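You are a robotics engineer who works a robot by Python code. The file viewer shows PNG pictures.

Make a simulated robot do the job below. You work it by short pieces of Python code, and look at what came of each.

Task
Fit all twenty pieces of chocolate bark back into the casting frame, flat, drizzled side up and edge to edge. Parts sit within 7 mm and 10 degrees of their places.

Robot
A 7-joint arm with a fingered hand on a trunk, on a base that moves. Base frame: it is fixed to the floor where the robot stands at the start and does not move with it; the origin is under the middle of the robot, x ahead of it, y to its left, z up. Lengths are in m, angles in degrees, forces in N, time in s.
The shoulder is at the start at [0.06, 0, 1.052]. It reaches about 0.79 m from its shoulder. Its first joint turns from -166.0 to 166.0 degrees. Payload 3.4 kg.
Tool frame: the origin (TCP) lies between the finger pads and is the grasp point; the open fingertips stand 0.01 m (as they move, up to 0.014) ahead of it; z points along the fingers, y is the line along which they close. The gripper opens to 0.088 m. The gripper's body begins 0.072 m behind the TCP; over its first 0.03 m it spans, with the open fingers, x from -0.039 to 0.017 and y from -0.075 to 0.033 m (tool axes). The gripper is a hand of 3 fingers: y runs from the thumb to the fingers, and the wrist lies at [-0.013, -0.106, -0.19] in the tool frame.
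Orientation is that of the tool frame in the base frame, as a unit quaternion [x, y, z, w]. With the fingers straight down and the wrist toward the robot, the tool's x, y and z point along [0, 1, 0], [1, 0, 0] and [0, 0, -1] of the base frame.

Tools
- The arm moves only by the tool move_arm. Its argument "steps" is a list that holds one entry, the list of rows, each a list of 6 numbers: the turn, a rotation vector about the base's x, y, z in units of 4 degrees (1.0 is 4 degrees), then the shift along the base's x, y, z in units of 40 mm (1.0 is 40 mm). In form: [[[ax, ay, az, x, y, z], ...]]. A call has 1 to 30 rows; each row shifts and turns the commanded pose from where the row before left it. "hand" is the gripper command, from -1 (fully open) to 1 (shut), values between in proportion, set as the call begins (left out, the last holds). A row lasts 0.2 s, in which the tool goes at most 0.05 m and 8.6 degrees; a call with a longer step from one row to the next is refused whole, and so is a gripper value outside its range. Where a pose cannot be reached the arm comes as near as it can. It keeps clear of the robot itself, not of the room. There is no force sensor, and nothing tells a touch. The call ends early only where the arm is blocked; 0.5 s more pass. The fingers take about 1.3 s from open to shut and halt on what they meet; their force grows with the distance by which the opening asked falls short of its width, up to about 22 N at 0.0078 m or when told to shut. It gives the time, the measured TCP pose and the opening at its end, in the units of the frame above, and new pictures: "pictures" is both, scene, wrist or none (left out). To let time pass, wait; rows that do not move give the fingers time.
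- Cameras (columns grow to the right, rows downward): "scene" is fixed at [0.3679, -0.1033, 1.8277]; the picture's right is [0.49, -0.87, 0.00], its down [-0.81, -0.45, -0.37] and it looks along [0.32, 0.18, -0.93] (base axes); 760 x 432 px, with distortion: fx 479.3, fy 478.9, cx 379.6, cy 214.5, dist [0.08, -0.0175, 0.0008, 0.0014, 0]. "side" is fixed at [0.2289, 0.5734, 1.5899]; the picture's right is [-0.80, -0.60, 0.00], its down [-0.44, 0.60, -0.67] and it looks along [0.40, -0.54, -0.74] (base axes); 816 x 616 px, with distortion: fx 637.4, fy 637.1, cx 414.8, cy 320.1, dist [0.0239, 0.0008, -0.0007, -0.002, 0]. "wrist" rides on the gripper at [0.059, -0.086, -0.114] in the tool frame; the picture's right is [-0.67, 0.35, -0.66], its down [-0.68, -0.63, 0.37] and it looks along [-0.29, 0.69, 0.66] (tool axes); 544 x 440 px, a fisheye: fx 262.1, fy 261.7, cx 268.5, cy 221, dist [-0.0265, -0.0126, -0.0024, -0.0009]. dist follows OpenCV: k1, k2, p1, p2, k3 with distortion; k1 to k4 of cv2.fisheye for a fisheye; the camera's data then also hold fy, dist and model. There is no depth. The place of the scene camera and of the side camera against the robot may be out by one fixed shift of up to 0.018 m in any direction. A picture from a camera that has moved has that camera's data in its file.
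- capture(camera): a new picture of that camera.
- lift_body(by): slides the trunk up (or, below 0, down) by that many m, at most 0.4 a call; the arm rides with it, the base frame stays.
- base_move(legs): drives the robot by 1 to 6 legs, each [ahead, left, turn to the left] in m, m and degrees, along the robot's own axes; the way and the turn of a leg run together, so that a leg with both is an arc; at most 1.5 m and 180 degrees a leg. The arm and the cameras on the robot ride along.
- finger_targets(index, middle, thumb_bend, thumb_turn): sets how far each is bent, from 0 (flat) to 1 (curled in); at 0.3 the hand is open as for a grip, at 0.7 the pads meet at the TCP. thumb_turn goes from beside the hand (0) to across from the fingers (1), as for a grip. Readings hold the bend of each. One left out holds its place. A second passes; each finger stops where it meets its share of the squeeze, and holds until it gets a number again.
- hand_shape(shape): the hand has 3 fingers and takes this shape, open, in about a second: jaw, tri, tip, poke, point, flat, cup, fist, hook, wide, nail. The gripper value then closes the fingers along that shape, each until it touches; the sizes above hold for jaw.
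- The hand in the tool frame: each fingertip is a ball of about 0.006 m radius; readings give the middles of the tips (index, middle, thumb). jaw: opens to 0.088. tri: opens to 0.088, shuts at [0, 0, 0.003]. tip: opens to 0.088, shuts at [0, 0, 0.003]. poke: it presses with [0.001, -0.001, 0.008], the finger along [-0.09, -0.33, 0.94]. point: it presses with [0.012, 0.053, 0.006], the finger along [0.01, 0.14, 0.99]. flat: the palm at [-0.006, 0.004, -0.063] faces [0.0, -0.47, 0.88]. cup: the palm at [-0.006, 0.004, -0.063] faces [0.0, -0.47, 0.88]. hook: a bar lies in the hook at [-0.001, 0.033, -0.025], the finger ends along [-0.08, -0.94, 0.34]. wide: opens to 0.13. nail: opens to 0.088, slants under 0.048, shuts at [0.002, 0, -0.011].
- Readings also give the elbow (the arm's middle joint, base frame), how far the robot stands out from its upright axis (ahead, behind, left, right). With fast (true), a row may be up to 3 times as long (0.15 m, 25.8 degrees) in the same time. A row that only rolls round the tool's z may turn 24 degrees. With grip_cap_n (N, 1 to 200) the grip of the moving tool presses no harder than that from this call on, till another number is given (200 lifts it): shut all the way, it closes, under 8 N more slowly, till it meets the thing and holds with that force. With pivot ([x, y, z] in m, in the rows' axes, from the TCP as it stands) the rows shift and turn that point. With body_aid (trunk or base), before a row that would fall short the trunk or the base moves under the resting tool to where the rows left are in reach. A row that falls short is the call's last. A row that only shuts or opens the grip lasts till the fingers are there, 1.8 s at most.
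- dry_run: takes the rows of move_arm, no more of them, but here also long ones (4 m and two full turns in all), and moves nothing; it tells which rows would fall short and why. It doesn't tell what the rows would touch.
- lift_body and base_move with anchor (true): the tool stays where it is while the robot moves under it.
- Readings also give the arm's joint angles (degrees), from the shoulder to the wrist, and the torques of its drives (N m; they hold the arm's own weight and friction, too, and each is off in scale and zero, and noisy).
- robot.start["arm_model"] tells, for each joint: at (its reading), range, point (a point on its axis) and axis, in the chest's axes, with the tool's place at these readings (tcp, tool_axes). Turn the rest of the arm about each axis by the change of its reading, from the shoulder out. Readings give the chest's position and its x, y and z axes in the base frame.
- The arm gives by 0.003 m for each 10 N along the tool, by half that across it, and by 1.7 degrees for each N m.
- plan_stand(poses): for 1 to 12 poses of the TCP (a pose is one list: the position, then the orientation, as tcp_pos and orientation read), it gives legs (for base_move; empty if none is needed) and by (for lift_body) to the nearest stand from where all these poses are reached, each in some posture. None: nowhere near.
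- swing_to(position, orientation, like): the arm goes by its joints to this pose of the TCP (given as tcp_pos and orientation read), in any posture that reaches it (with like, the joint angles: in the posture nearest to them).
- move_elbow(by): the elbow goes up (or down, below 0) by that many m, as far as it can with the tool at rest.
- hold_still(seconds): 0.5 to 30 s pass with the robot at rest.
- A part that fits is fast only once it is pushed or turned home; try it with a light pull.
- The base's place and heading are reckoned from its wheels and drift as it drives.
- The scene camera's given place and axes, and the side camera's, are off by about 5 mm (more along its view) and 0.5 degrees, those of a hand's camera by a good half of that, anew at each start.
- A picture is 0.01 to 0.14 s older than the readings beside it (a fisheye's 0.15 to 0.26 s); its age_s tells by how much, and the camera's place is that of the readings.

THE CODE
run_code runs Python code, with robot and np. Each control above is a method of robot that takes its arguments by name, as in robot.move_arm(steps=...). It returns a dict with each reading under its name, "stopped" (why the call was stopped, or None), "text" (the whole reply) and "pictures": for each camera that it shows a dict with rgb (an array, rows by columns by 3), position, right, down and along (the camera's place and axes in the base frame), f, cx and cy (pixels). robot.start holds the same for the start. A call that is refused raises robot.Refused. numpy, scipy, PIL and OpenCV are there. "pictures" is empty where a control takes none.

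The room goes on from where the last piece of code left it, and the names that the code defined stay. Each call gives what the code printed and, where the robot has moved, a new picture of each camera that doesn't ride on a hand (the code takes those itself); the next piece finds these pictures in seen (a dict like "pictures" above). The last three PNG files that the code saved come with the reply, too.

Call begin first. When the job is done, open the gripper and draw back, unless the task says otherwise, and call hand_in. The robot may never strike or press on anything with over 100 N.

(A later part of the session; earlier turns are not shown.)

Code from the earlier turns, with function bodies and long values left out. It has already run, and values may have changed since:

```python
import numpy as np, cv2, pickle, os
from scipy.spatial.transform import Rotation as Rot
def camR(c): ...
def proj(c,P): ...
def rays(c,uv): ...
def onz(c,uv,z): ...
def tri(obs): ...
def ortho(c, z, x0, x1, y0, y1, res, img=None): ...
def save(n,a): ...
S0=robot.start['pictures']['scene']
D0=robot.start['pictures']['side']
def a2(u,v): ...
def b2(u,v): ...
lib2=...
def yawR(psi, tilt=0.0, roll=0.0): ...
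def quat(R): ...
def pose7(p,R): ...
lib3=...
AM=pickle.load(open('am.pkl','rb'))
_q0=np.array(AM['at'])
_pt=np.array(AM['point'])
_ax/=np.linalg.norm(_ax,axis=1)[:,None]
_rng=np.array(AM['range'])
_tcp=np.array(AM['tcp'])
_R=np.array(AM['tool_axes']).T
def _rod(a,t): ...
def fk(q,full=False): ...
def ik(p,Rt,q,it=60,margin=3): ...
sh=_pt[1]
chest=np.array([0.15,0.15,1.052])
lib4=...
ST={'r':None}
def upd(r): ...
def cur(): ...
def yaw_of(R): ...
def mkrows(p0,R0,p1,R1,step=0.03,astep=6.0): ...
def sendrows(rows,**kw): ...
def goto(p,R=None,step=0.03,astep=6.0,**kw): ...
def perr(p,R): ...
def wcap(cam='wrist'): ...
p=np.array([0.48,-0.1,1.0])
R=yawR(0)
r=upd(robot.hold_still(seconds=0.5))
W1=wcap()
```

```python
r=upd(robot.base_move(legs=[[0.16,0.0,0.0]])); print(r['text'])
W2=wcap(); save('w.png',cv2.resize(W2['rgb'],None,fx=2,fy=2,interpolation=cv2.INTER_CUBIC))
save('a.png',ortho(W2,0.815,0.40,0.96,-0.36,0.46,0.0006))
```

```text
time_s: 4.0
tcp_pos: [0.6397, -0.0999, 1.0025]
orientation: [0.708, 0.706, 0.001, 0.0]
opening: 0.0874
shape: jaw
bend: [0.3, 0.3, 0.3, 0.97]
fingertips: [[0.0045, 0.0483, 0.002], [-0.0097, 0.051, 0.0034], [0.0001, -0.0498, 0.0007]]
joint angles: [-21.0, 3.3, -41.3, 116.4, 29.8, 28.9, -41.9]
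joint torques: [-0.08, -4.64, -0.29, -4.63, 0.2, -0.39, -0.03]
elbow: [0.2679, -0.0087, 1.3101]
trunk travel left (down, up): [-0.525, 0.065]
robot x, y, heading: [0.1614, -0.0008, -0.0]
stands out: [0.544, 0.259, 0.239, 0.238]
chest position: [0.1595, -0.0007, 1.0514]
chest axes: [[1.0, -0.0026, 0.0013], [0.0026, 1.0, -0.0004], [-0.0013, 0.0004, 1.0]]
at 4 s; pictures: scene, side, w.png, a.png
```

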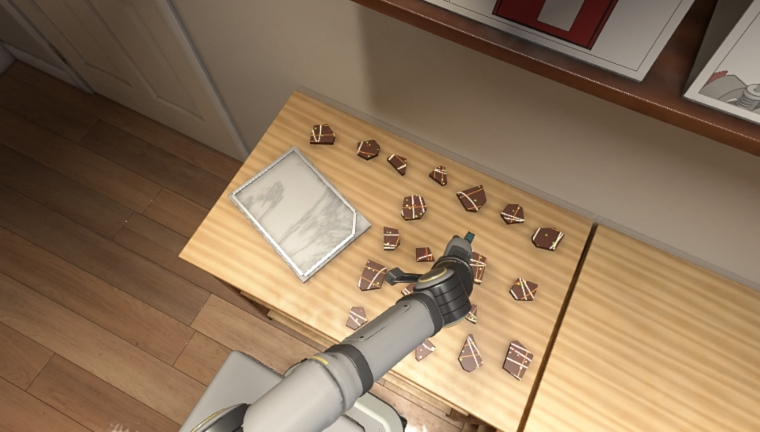

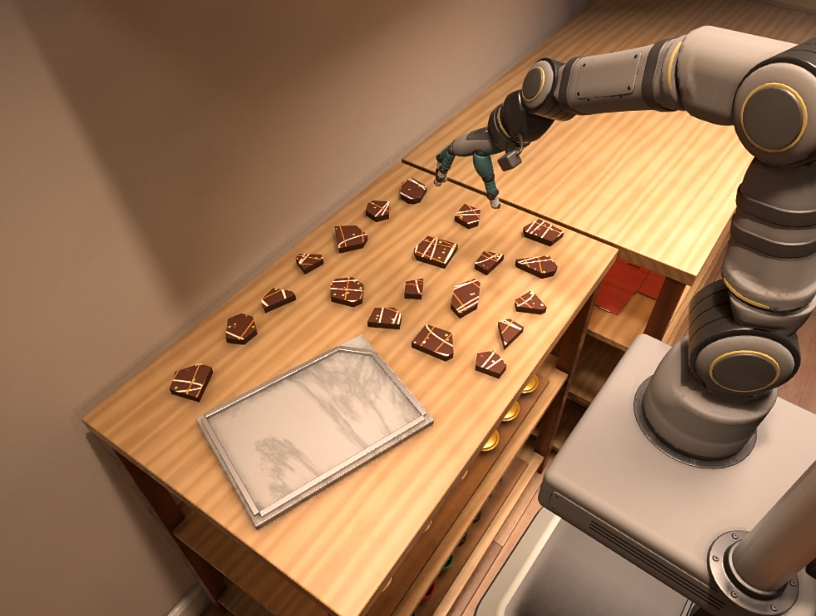

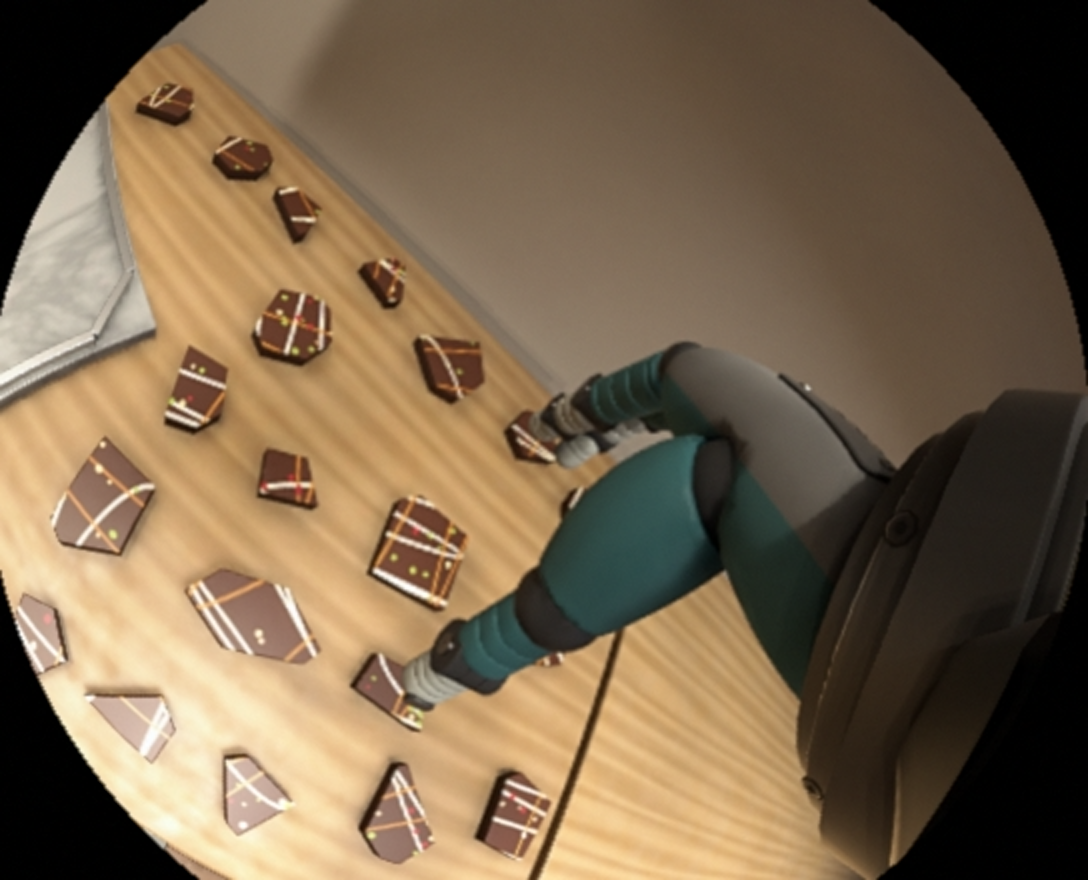

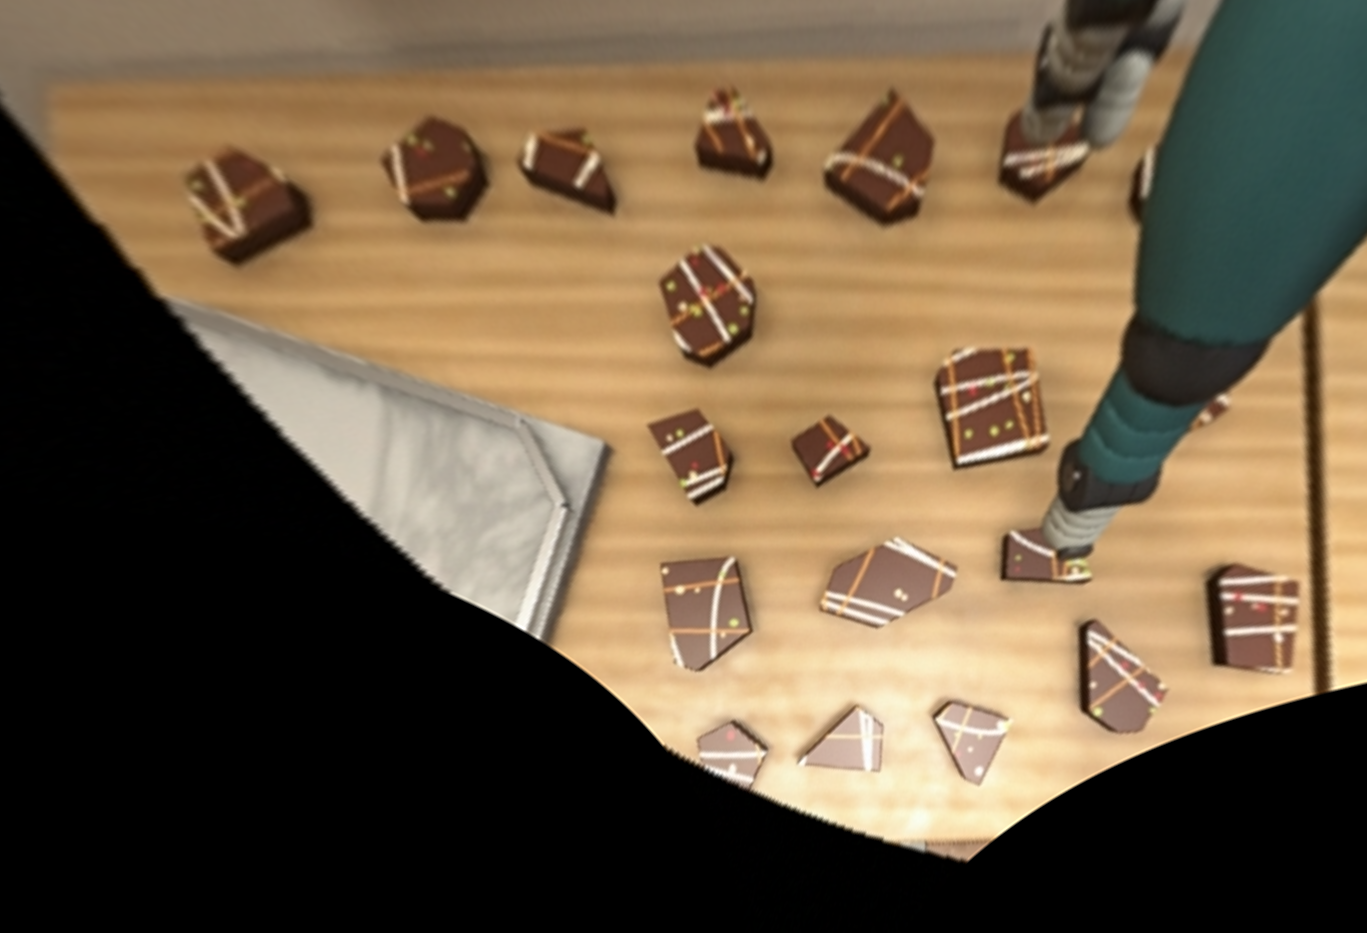

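```python
lib5=r'''
def setcmd():
    p,R=cur(); ST['cp']=p; ST['cR']=R
def chest(): return np.array(ST['r']['chest position'])
def go(p=None,R=None,step=0.03,astep=6.0,check=True,**kw):
    p=ST['cp'] if p is None else np.array(p,float); R=ST['cR'] if R is None else R
    rows=mkrows(ST['cp'],ST['cR'],p,R,step,astep)
    if check:
        rr=rows if len(rows)<=30 else [[v*len(rows)/30 for v in rows[0]]]*30
        t=robot.dry_run(steps=[rr])['text']
        if not t.startswith('every row is in reach'): raise RuntimeError('dry: '+t)
    r=sendrows(rows,**kw)
    ST['cp']=p; ST['cR']=R
    e=perr(p,R)
    if r['stopped'] or np.linalg.norm(e[0])>8 or np.linalg.norm(e[1])>3:
        print(r['text']); setcmd(); raise RuntimeError('move off %s %s'%(e,r['stopped']))
    return r
def snap(wait=0.5):
    if wait: upd(robot.hold_still(seconds=wait))
    c=wcap(); c=dict(c); c['cp']=ST['cp'].copy(); c['cR']=ST['cR'].copy(); c['tp'],c['tR']=cur()
    c['q']=np.array(ST['r']['joint angles']); c['tips']=np.array(ST['r']['fingertips']); c['chest']=chest()
    return c
'''
open('lib.py','a').write(lib5); exec(lib5)
setcmd()
PC=np.array([[.837,.313],[.859,.199],[.861,.120],[.879,.021],[.864,-.069],[.870,-.167],[.855,-.253],[.778,.036],[.687,.045],[.690,-.038],[.717,-.135],[.723,-.253],[.594,.037],[.610,-.073],[.627,-.168],[.589,-.294],[.551,-.213],[.503,.022],[.514,-.05],[.517,-.123]])
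SV=[]
def survey(lst):
    for x,y,z,a in lst:
        try:
            go([x,y,z],yawR(a))
        except RuntimeError as e:
            print((x,y,z,a),str(e)[:300]); continue
        c=snap(); SV.append(c); print(len(SV)-1,(x,y,z,a),perr(ST['cp'],ST['cR']),c['q'])
survey([(0.64,-0.1,0.88,0),(0.70,-0.1,0.87,0),(0.78,-0.1,0.87,0),(0.84,-0.04,0.87,0),(0.84,-0.13,0.87,-10),(0.82,-0.22,0.87,-20),(0.78,-0.3,0.87,-25),(0.72,-0.22,0.87,-10)])
save('w.png',np.vstack([np.hstack([c['rgb'] for c in SV[i:i+3]]) for i in (0,3)]))
```

```text
0 (0.64, -0.1, 0.88, 0) (array([-0.8, -0.3, -1.5]), array([ 0.08, -0.08, -0.16])) [ -2.4  19.4 -23.5 123.4  83.4  18.1 -94.6]
1 (0.7, -0.1, 0.87, 0) (array([ 1.2,  0.1, -1. ]), array([ 0.08, -0.08, -0.16])) [ -3.9  30.9 -23.6 108.6  76.6  20.1 -81.8]
2 (0.78, -0.1, 0.87, 0) (array([ 1.5,  0.7, -1.1]), array([ 0.16,  0.  , -0.16])) [ -8.3  46.8 -30.9  84.9  66.3  28.3 -60.5]
3 (0.84, -0.04, 0.87, 0) (array([-1. , -0.4, -2.6]), array([0.08, 0.08, 0.  ])) [-14.7  59.  -36.4  65.9  58.7  32.7 -38.9]
4 (0.84, -0.13, 0.87, -10) (array([ 2.6, -0.2, -2.5]), array([-0.07,  0.09,  0.34])) [ -6.1  63.2 -38.8  59.   57.4  35.1 -32.9]
5 (0.82, -0.22, 0.87, -20) (array([ 1.6,  1.4, -2.1]), array([ 0.09,  0.07, -0.11])) [  0.6  65.9 -43.4  56.7  59.9  36.6 -29.4]
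6 (0.78, -0.3, 0.87, -25) (array([ 0.9,  0. , -0.9]), array([ 0.16, -0.04, -0.07])) [  9.6  64.2 -41.2  58.4  61.   36.7 -35.2]
7 (0.72, -0.22, 0.87, -10) (array([ 1.3,  2.1, -2.7]), array([-0.09, -0.07,  0.18])) [  6.   42.5 -29.3  91.6  70.4  28.3 -70.7]
at 19 s; pictures: scene, side, w.png
```

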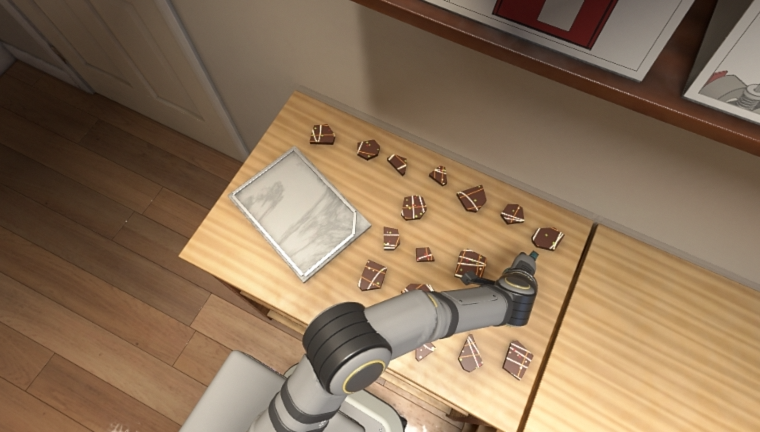

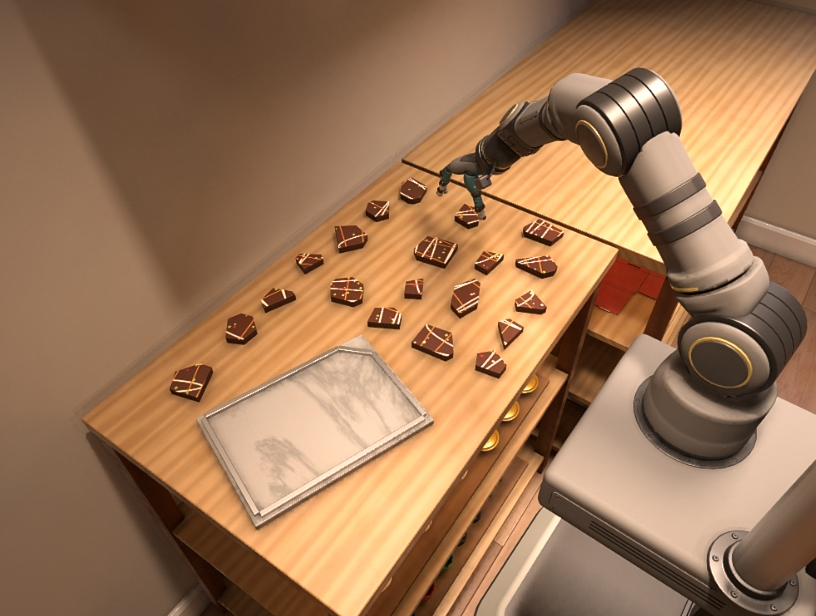

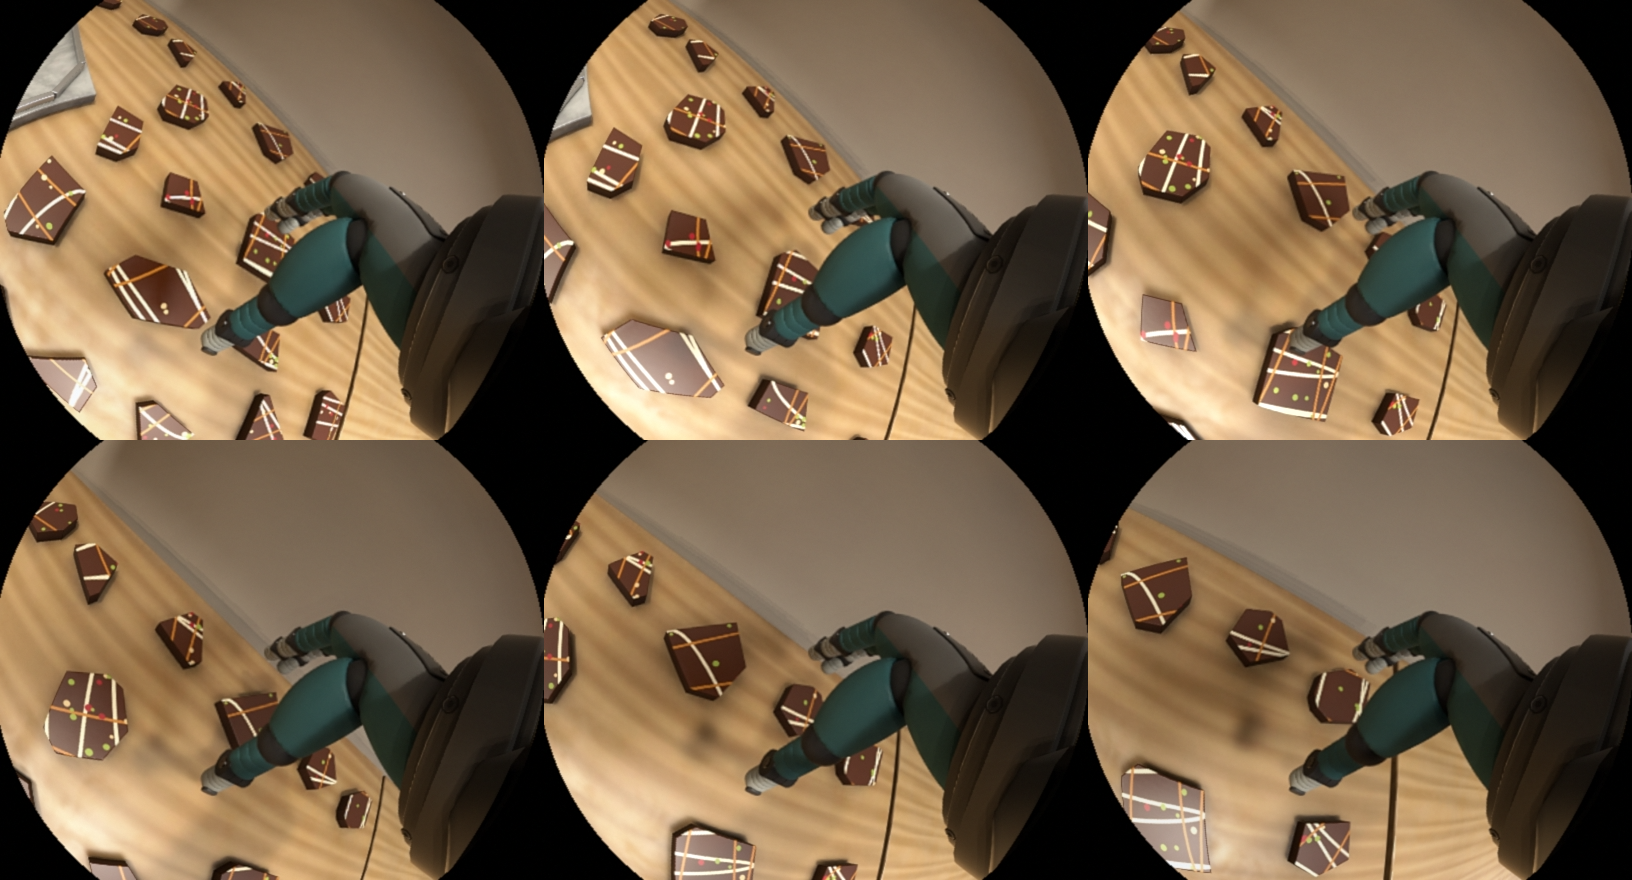

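```python
survey([(0.80,-0.29,0.87,-35),(0.72,-0.32,0.87,-20),(0.64,-0.30,0.87,0),(0.62,-0.36,0.87,-20),(0.57,-0.28,0.87,-10),(0.56,-0.2,0.87,10),(0.64,-0.22,0.87,10),(0.6,-0.14,0.87,40),(0.56,-0.08,0.87,70),(0.58,0.0,0.87,60),(0.55,0.06,0.87,90),
        (0.66,0.0,0.87,20),(0.73,0.0,0.87,0),(0.8,0.02,0.87,10),(0.85,0.05,0.87,0),(0.84,0.13,0.87,10),(0.81,0.22,0.87,20),(0.78,0.28,0.87,30)])
save('w.png',np.vstack([np.hstack([c['rgb'] for c in SV[i:i+3]]) for i in (8,11,14)]))
save('w2.png',np.vstack([np.hstack([c['rgb'] for c in SV[i:i+3]]) for i in (17,20,23)]))
```

```text
8 (0.8, -0.29, 0.87, -35) (array([ 1.1, -3.4, -2.4]), array([ 0.26,  0.  , -0.08])) [  5.2  70.1 -49.5  51.8  56.6  38.2 -13.6]
9 (0.72, -0.32, 0.87, -20) (array([ 0.1, -4. , -0.2]), array([-0.25, -0.04,  0.21])) [ 14.3  54.1 -35.5  74.8  69.   34.8 -60.1]
10 (0.64, -0.3, 0.87, 0) (array([ 0.4, -2.6, -1.6]), array([-0.16, -0.16,  0.16])) [ 24.1  41.3 -26.9  93.   73.1  42.3 -95.8]
11 (0.62, -0.36, 0.87, -20) (array([ 1.4,  0. , -2.2]), array([0.  , 0.  , 0.05])) [ 23.9  43.4 -32.5  91.7  75.7  35.6 -82.1]
12 (0.57, -0.28, 0.87, -10) (array([ 1.1, -0.9, -0.2]), array([ 0.03,  0.32, -0.14])) [  22.4   28.   -28.7  114.4   79.7   33.3 -102.5]
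13 (0.56, -0.2, 0.87, 10) (array([ 0.2, -0.1, -3.9]), array([0.16, 0.01, 0.14])) [  20.6   21.2  -24.8  123.8   76.2   38.5 -116.2]
14 (0.64, -0.22, 0.87, 10) (array([ 0.2,  0.1, -1.2]), array([0.  , 0.  , 0.14])) [  17.1   33.7  -24.8  104.4   73.4   40.7 -102.9]
15 (0.6, -0.14, 0.87, 40) (array([-1.3, -1.3, -2.2]), array([-0.1 , -0.21,  0.2 ])) [  17.    28.   -20.5  112.6   64.5   51.6 -122.2]
16 (0.56, -0.08, 0.87, 70) (array([ 0.4, -1.2, -4.9]), array([-0.04, -0.23, -0.15])) [  15.    25.8  -16.8  115.4   51.9   61.  -135.8]
17 (0.58, 0.0, 0.87, 60) (array([ 1.6,  1.2, -1.3]), array([-0.11,  0.03, -0.13])) [   6.2   19.8  -10.9  123.5   61.3   46.1 -124.2]
18 (0.55, 0.06, 0.87, 90) (array([ 1.2,  0. , -1.7]), array([-0.11, -0.11,  0.11])) [  -0.3   21.9   -8.4  120.    50.1   56.5 -133.5]
19 (0.66, 0.0, 0.87, 20) (array([ 1.8, -0.2, -0.3]), array([-0.35,  0.1 ,  0.11])) [ -2.   22.3 -10.4 119.2  77.4  19.9 -97.5]
20 (0.73, 0.0, 0.87, 0) (array([ 1.4, -0.3, -3.1]), array([-0.32,  0.16,  0.16])) [-19.9  34.  -25.7 104.4  62.5  13.7 -55.1]
21 (0.8, 0.02, 0.87, 10) (array([ 1.6, -0.4, -2.6]), array([-0.06, -0.25,  0.14])) [-17.8  48.2 -27.5  81.2  59.8  26.6 -53.6]
22 (0.85, 0.05, 0.87, 0) (array([ 1.9, -0.5, -2.6]), array([-0.24,  0.08,  0.16])) [-25.1  62.8 -40.3  61.   52.2  32.7 -22.1]
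23 (0.84, 0.13, 0.87, 10) (array([ 1.9,  0.9, -1.3]), array([-0.18,  0.15,  0.07])) [-29.7  62.  -36.6  59.6  50.   33.  -24.4]
24 (0.81, 0.22, 0.87, 20) (array([ 1.4,  0.7, -3.1]), array([-0.06,  0.32, -0.05])) [-37.5  60.5 -34.4  61.7  50.   31.9 -27.5]
25 (0.78, 0.28, 0.87, 30) (array([-1.1, -0.4, -0.3]), array([-0.02, -0.26, -0.  ])) [-40.9  58.3 -29.3  63.5  48.9  30.6 -33.5]
at 55 s; pictures: scene, side, w.png, w2.png
```

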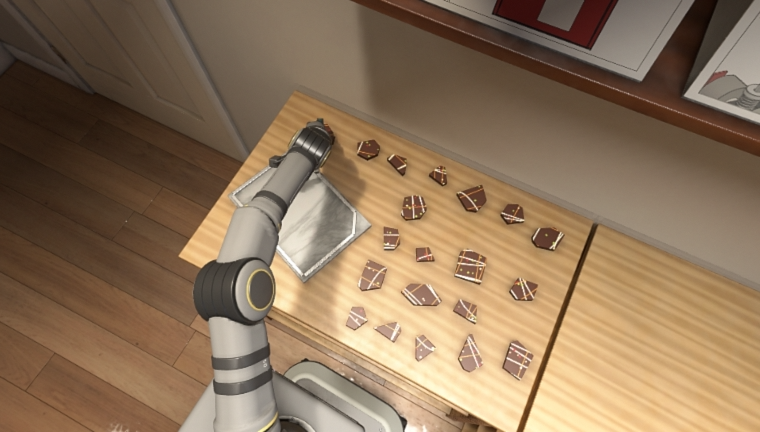

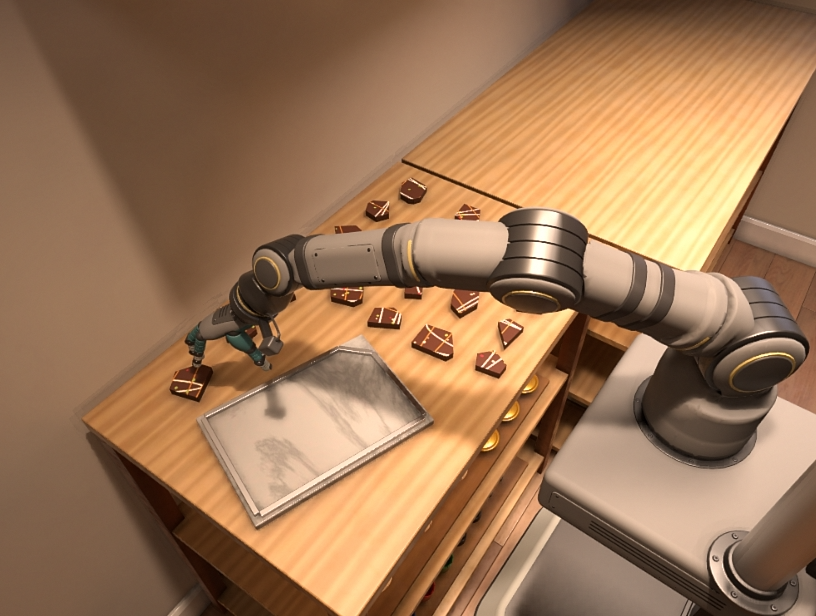

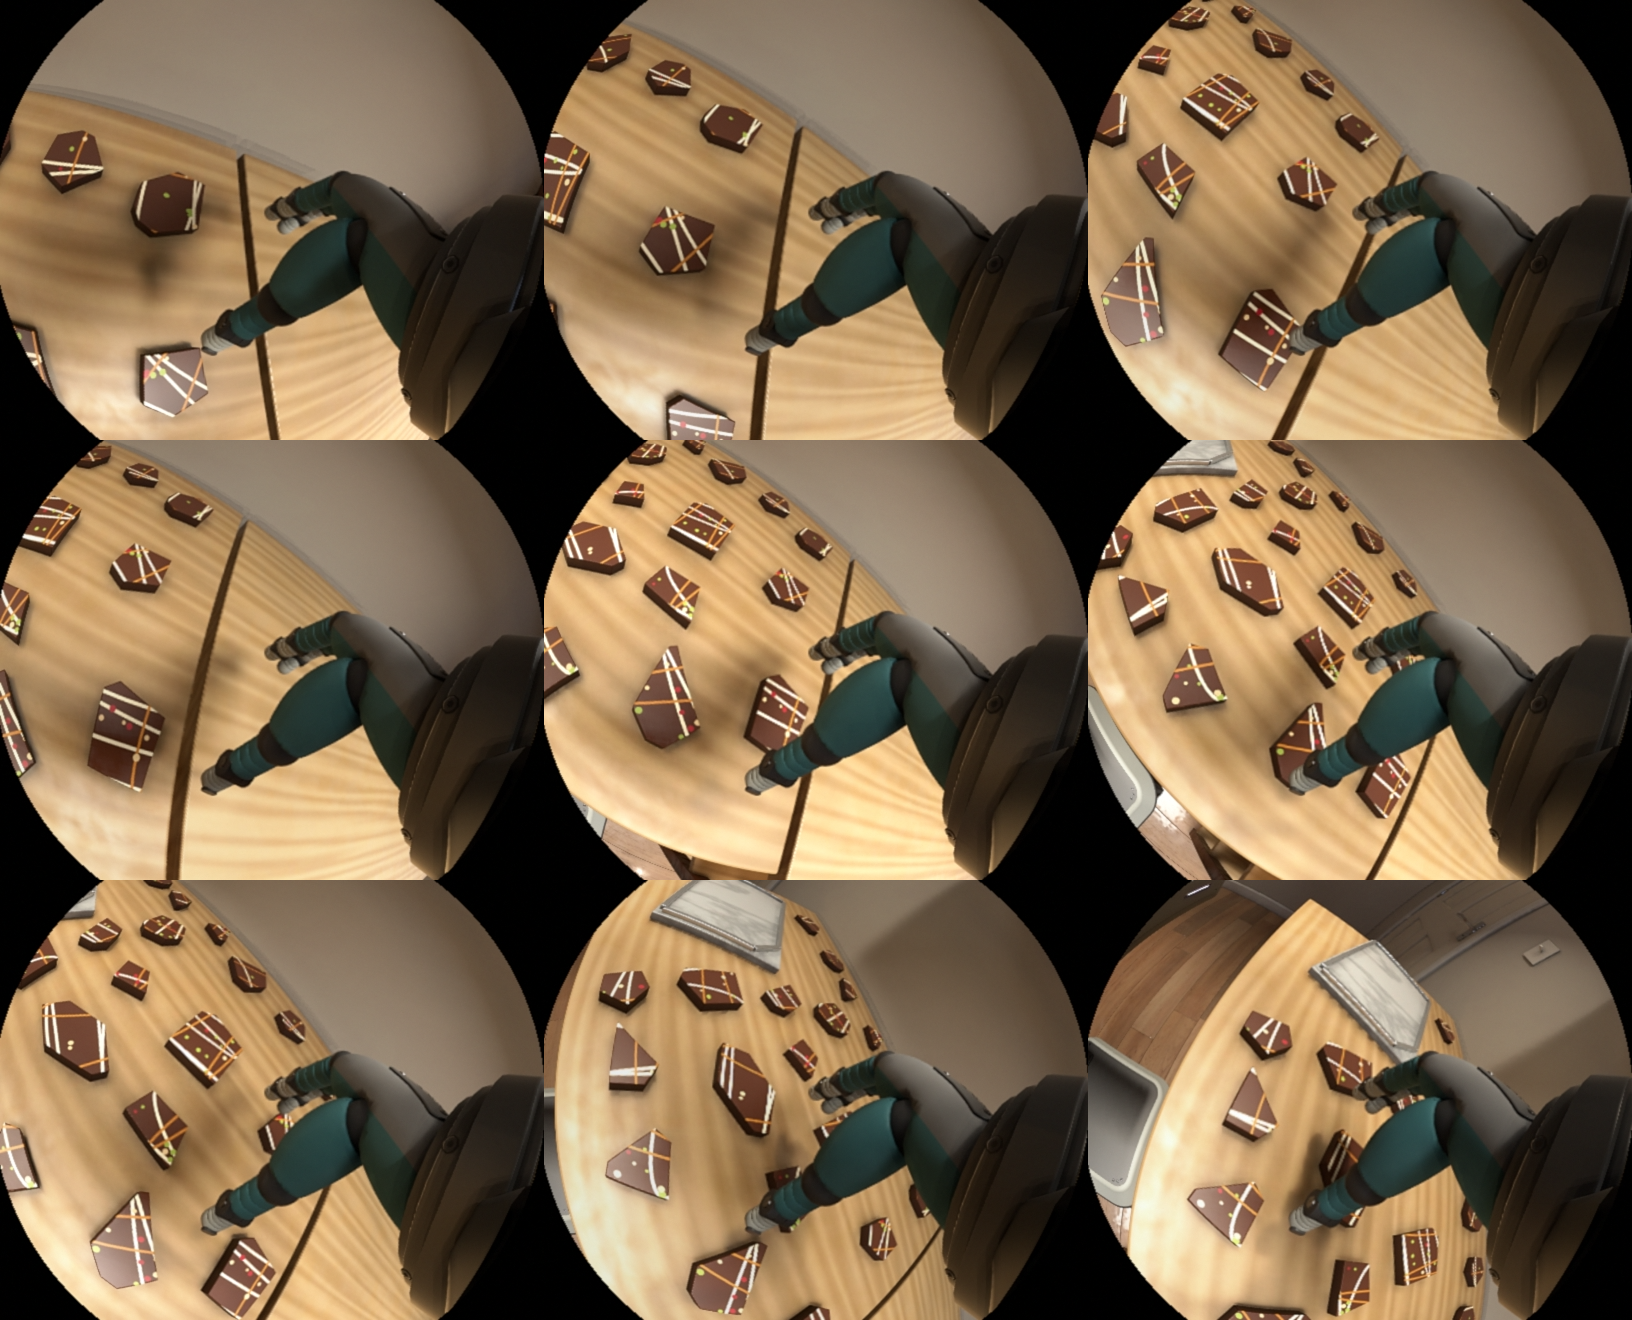

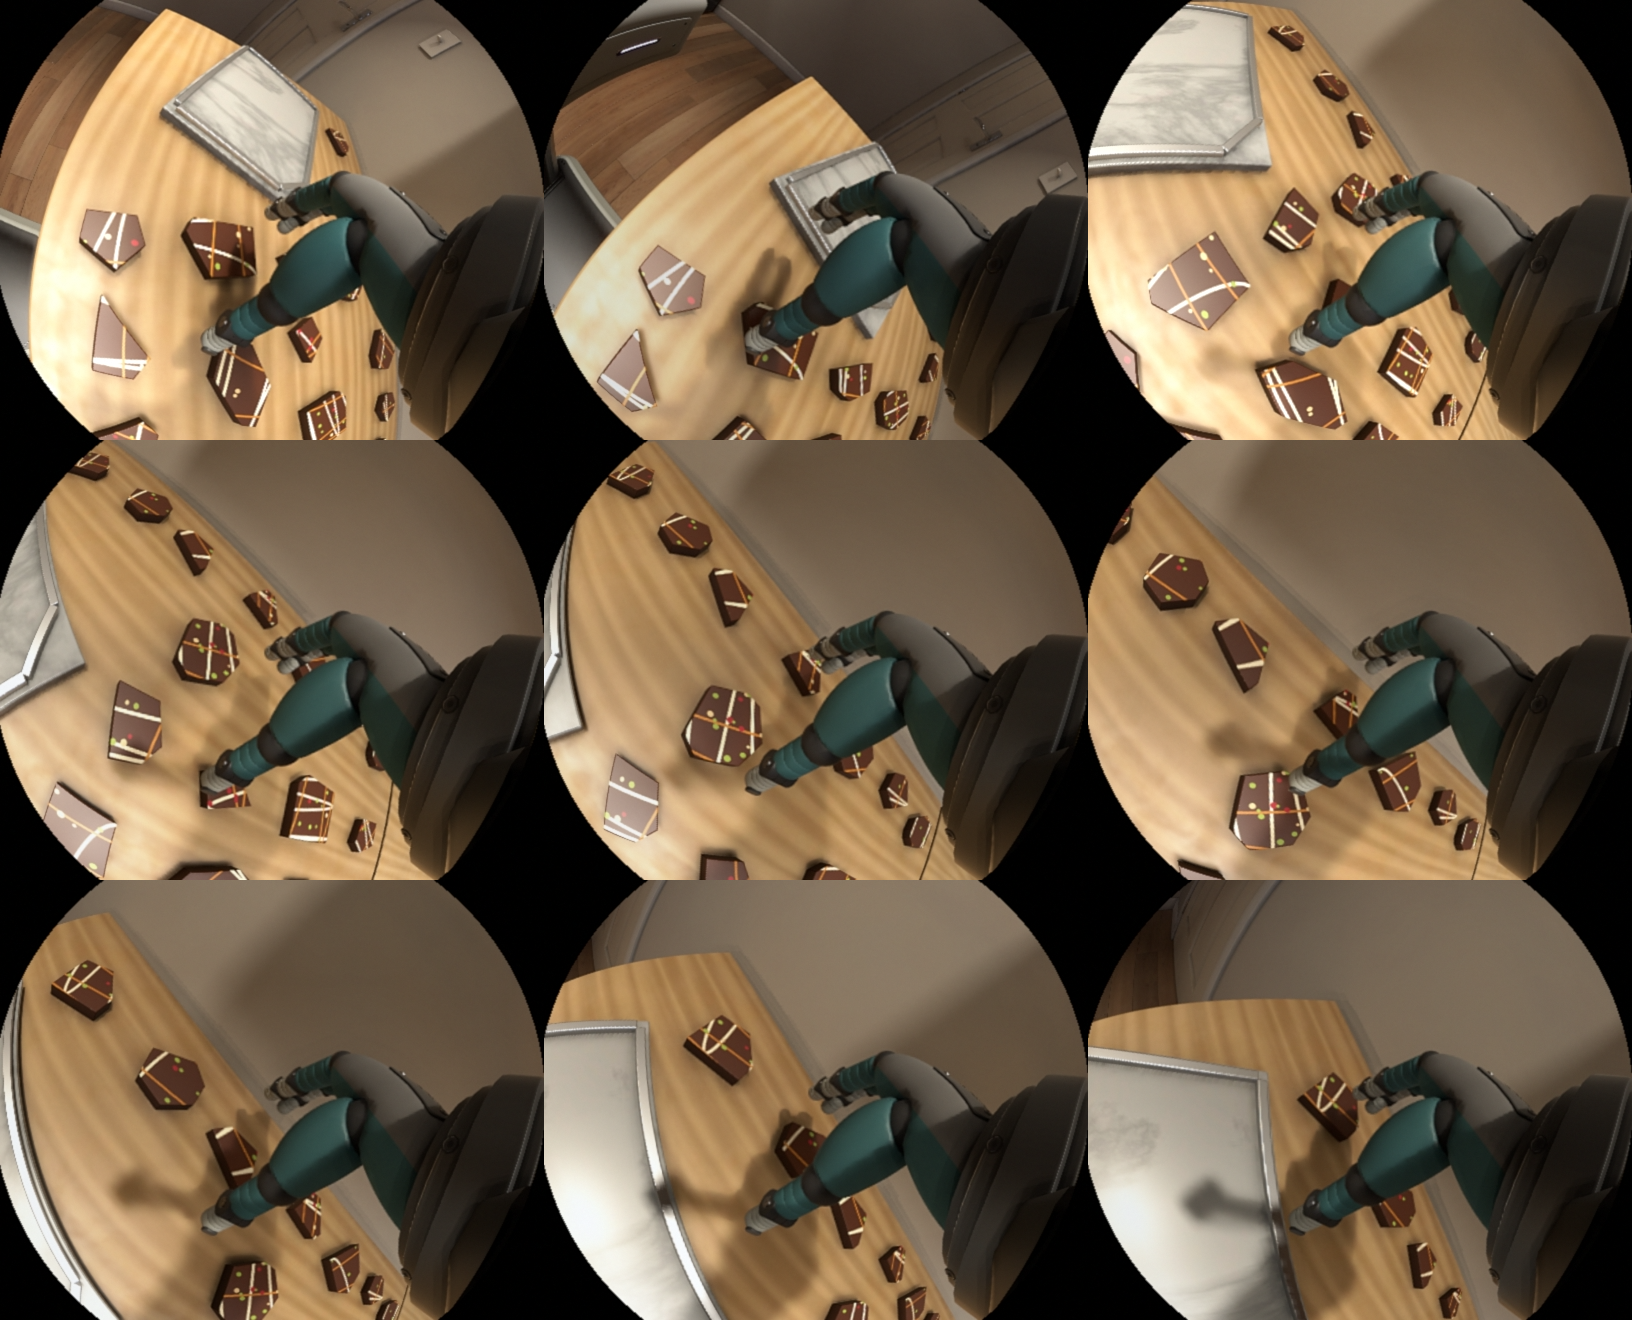

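```python
survey([(0.81,0.27,0.87,5),(0.84,0.19,0.87,0),(0.85,0.09,0.86,-10),(0.87,-0.01,0.86,-10),(0.75,0.12,0.88,0),(0.70,0.2,0.88,0),(0.74,0.3,0.88,10),(0.64,0.34,0.88,20),(0.62,0.38,0.88,60),(0.6,0.25,0.88,60),(0.58,0.15,0.88,60),(0.62,0.15,0.95,30),(0.66,0.2,1.0,20),(0.62,0.1,0.9,-40),(0.58,-0.05,0.88,-60),(0.68,-0.05,0.88,-60),(0.68,0.05,0.88,0)])
save('w.png',np.vstack([np.hstack([c['rgb'] for c in SV[i:i+3]]) for i in (26,29,32)]))
save('w2.png',np.vstack([np.hstack([c['rgb'] for c in SV[i:i+3]]) for i in (35,38)]))
pickle.dump((SV,S0,D0,W1,W2),open('sv.pkl','wb'))
```

```text
26 (0.81, 0.27, 0.87, 5) (array([ 0.1,  0.8, -3.2]), array([-0.18,  0.32,  0.11])) [-47.1  71.  -49.   49.3  42.2  38.6   8.6]
27 (0.84, 0.19, 0.87, 0) (array([ 2.9, -0.1, -1.9]), array([-0.24,  0.24,  0.16])) [-39.4  71.  -49.7  50.   46.4  38.3   2.9]
28 (0.85, 0.09, 0.86, -10) (array([ 1.8, -1.2, -1.2]), array([-0.13,  0.34,  0.34])) [-33.1  68.9 -48.8  57.   46.6  34.7   1.7]
29 (0.87, -0.01, 0.86, -10) (array([ 1.2, -0.5, -0.8]), array([-0.13,  0.34,  0.18])) [-18.9  70.3 -45.3  50.3  50.9  36.5 -10.5]
30 (0.75, 0.12, 0.88, 0) (array([ 3.2, -0.2, -1.9]), array([0.08, 0.08, 0.  ])) [-46.3  44.2 -42.6  94.   50.5  19.9 -21.7]
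31 (0.7, 0.2, 0.88, 0) (array([ 1.1, -1.1, -1.9]), array([ 0.08, -0.08,  0.  ])) [-66.9  45.  -52.  100.3  45.9  19.4  -5.1]
32 (0.74, 0.3, 0.88, 10) (array([ 1.8, -0.3, -3.8]), array([-0.22, -0.26,  0.14])) [-61.7  58.3 -48.2  73.9  43.5  29.3   0.3]
33 (0.64, 0.34, 0.88, 20) (array([ 1.7, -1.8, -2. ]), array([ 0.07,  0.09, -0.05])) [-76.2  45.2 -45.6  94.9  42.4  19.3  -6.6]
34 (0.62, 0.38, 0.88, 60) (array([ 1.4,  0.7, -1.1]), array([0.03, 0.11, 0.09])) [-45.9  39.8 -10.5  88.4  50.6  24.5 -62. ]
35 (0.6, 0.25, 0.88, 60) (array([ 1.3, -0.9, -0.2]), array([0.03, 0.11, 0.09])) [-23.1  24.3   1.2 113.5  62.9  22.9 -91.3]
36 (0.58, 0.15, 0.88, 60) (array([ 1.5, -1.1, -0.9]), array([0.03, 0.11, 0.09])) [  -9.2   16.3    0.   125.8   67.8   30.4 -109.2]
37 (0.62, 0.15, 0.95, 30) (array([ 1.8, -0.5, -3. ]), array([ 0.06,  0.1 , -0.  ])) [-24.8   6.9  -9.9 122.2  34.6  17.8 -44.8]
38 (0.66, 0.2, 1.0, 20) (array([ 1.9, -0.9, -2.6]), array([-0.15,  0.38, -0.05])) [-41.6  12.7 -19.8 105.3   5.1  26.1  -0.3]
39 (0.62, 0.1, 0.9, -40) (array([ 0.6, -0.1, -1.4]), array([ 0.05, -0.1 ,  0.16])) [-77.4  29.2 -56.8 118.9 -19.4  29.9  83.1]
40 (0.58, -0.05, 0.88, -60) (array([ 1.4,  1.3, -0.2]), array([ 0.22,  0.06, -0.09])) [-70.   28.5 -67.5 131.5 -20.   23.2  86.1]
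41 (0.68, -0.05, 0.88, -60) (array([ 0.8, -0.5,  0.9]), array([ 0.25, -0.05,  0.02])) [-45.1  38.9 -48.6 106.1 -10.7  30.5  76.1]
42 (0.68, 0.05, 0.88, 0) (array([-0.1,  0. , -2.8]), array([0.  , 0.32, 0.  ])) [-10.9  22.1  -5.3 117.2 -22.8   4.6  28.5]
at 91 s; pictures: scene, side, w.png, w2.png
```

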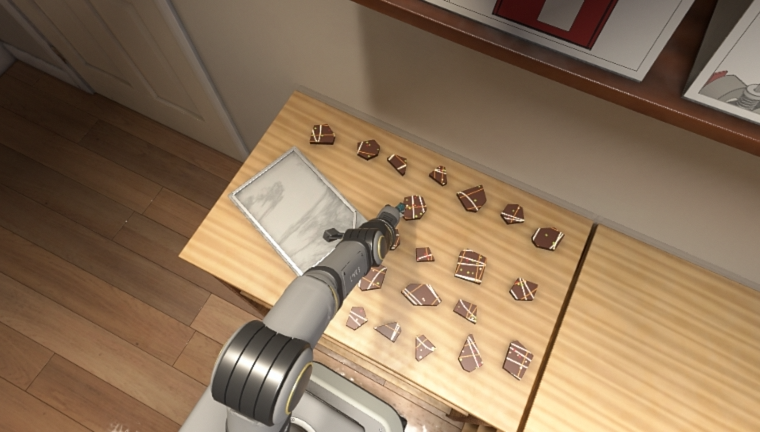

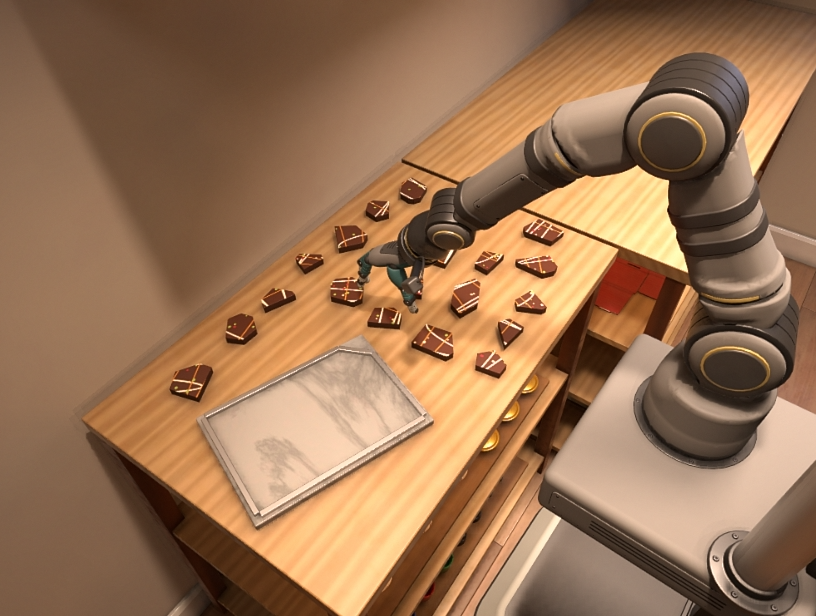

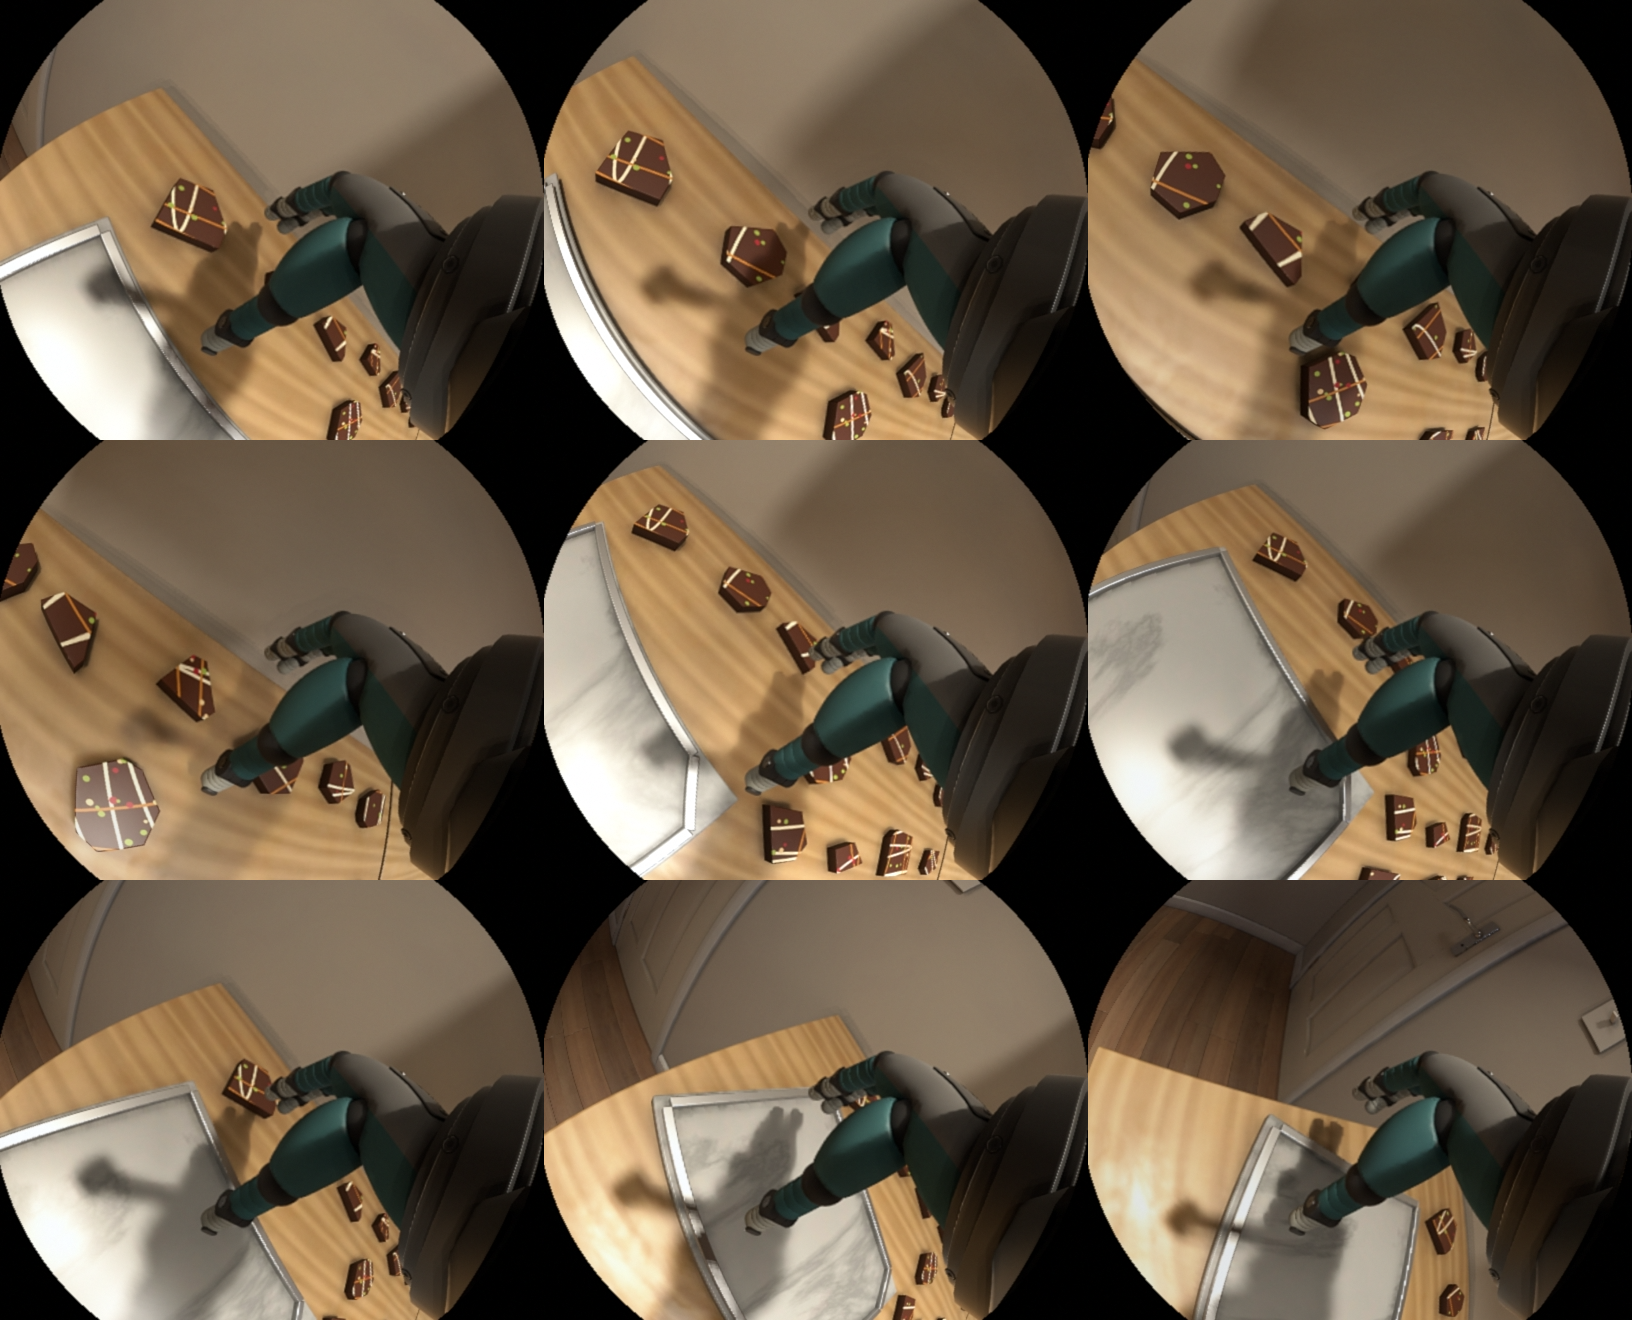

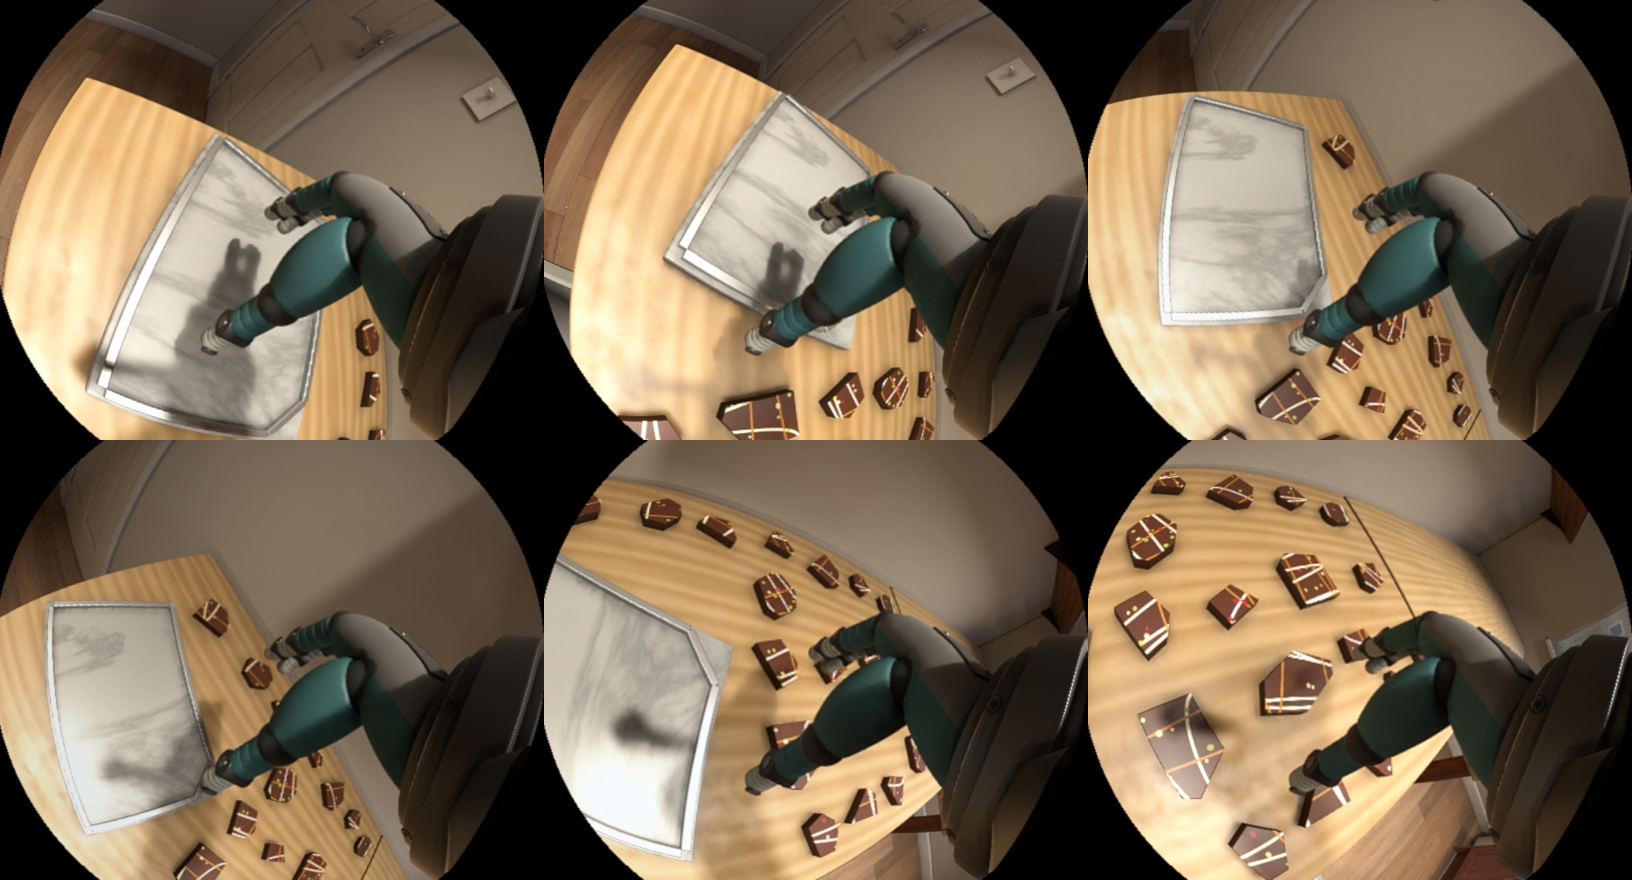

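```python
st=np.array([c['rgb'] for c in SV]).astype(np.float32)
med=np.median(st,0)
HM=np.zeros((440,544),np.uint8)
hp=np.array([[262,207],[277,196],[298,184],[335,169],[352,169],[392,184],[410,192],[446,232],[470,205],[500,192],[544,192],[544,440],[410,440],[397,400],[397,350],[372,310],[358,290],[330,302],[295,322],[252,342],[222,350],[214,357],[202,355],[198,338],[213,320],[226,307],[256,292],[268,270],[290,245],[300,237],[280,238],[272,226],[264,220]])
cv2.fillPoly(HM,[hp],1)
yy,xx=np.mgrid[:440,:544]
OUT=(med.max(2)<8)&(np.hypot(xx-271.5,yy-219.5)>250)
print(np.hypot(xx-271.5,yy-219.5)[OUT].min())
OUT=np.hypot(xx-271.5,yy-219.5)>266
VALID=(~OUT)&(cv2.dilate(HM,np.ones((5,5),np.uint8))==0); VALID[:2]=0; VALID[-2:]=0
def validat(uv,V=None):
    V=VALID if V is None else V
    u=np.round(uv[...,0]).astype(int); v=np.round(uv[...,1]).astype(int)
    ok=(u>=0)&(u<V.shape[1])&(v>=0)&(v<V.shape[0])
    return ok&V[np.clip(v,0,V.shape[0]-1),np.clip(u,0,V.shape[1]-1)]
ZT=0.815
best=[]
tiles=[]
for i,pc in enumerate(PC):
    sc_=[]
    for k,c in enumerate(SV):
        a=np.linspace(0,2*np.pi,24); P=np.c_[pc[0]+0.036*np.cos(a),pc[1]+0.036*np.sin(a),np.full(24,ZT)]
        uv=proj(c,P); f=validat(uv).mean()
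        sc_.append(cv2.contourArea(uv.astype(np.float32))*(1 if f>0.95 else 0))
    k=int(np.argmax(sc_)); best.append(k)
    t=ortho(SV[k],ZT,pc[0]-0.048,pc[0]+0.048,pc[1]-0.048,pc[1]+0.048,0.0003).copy()
    t=(255*(t/255.)**0.7).astype(np.uint8)
    cv2.putText(t,'%d v%d'%(i,k),(4,16),0,0.55,(0,0,255),2); t[0]=0; t[:,0]=0
    tiles.append(t)
save('a.png',np.vstack([np.hstack(tiles[i:i+5]) for i in range(0,20,5)]))
print(best)
```

```text
261.46605898280563
[27, 28, 29, 29, 4, 5, 8, 3, 20, 1, 7, 6, 19, 1, 14, 11, 14, 18, 17, 15]
at 91 s; pictures: a.png
```

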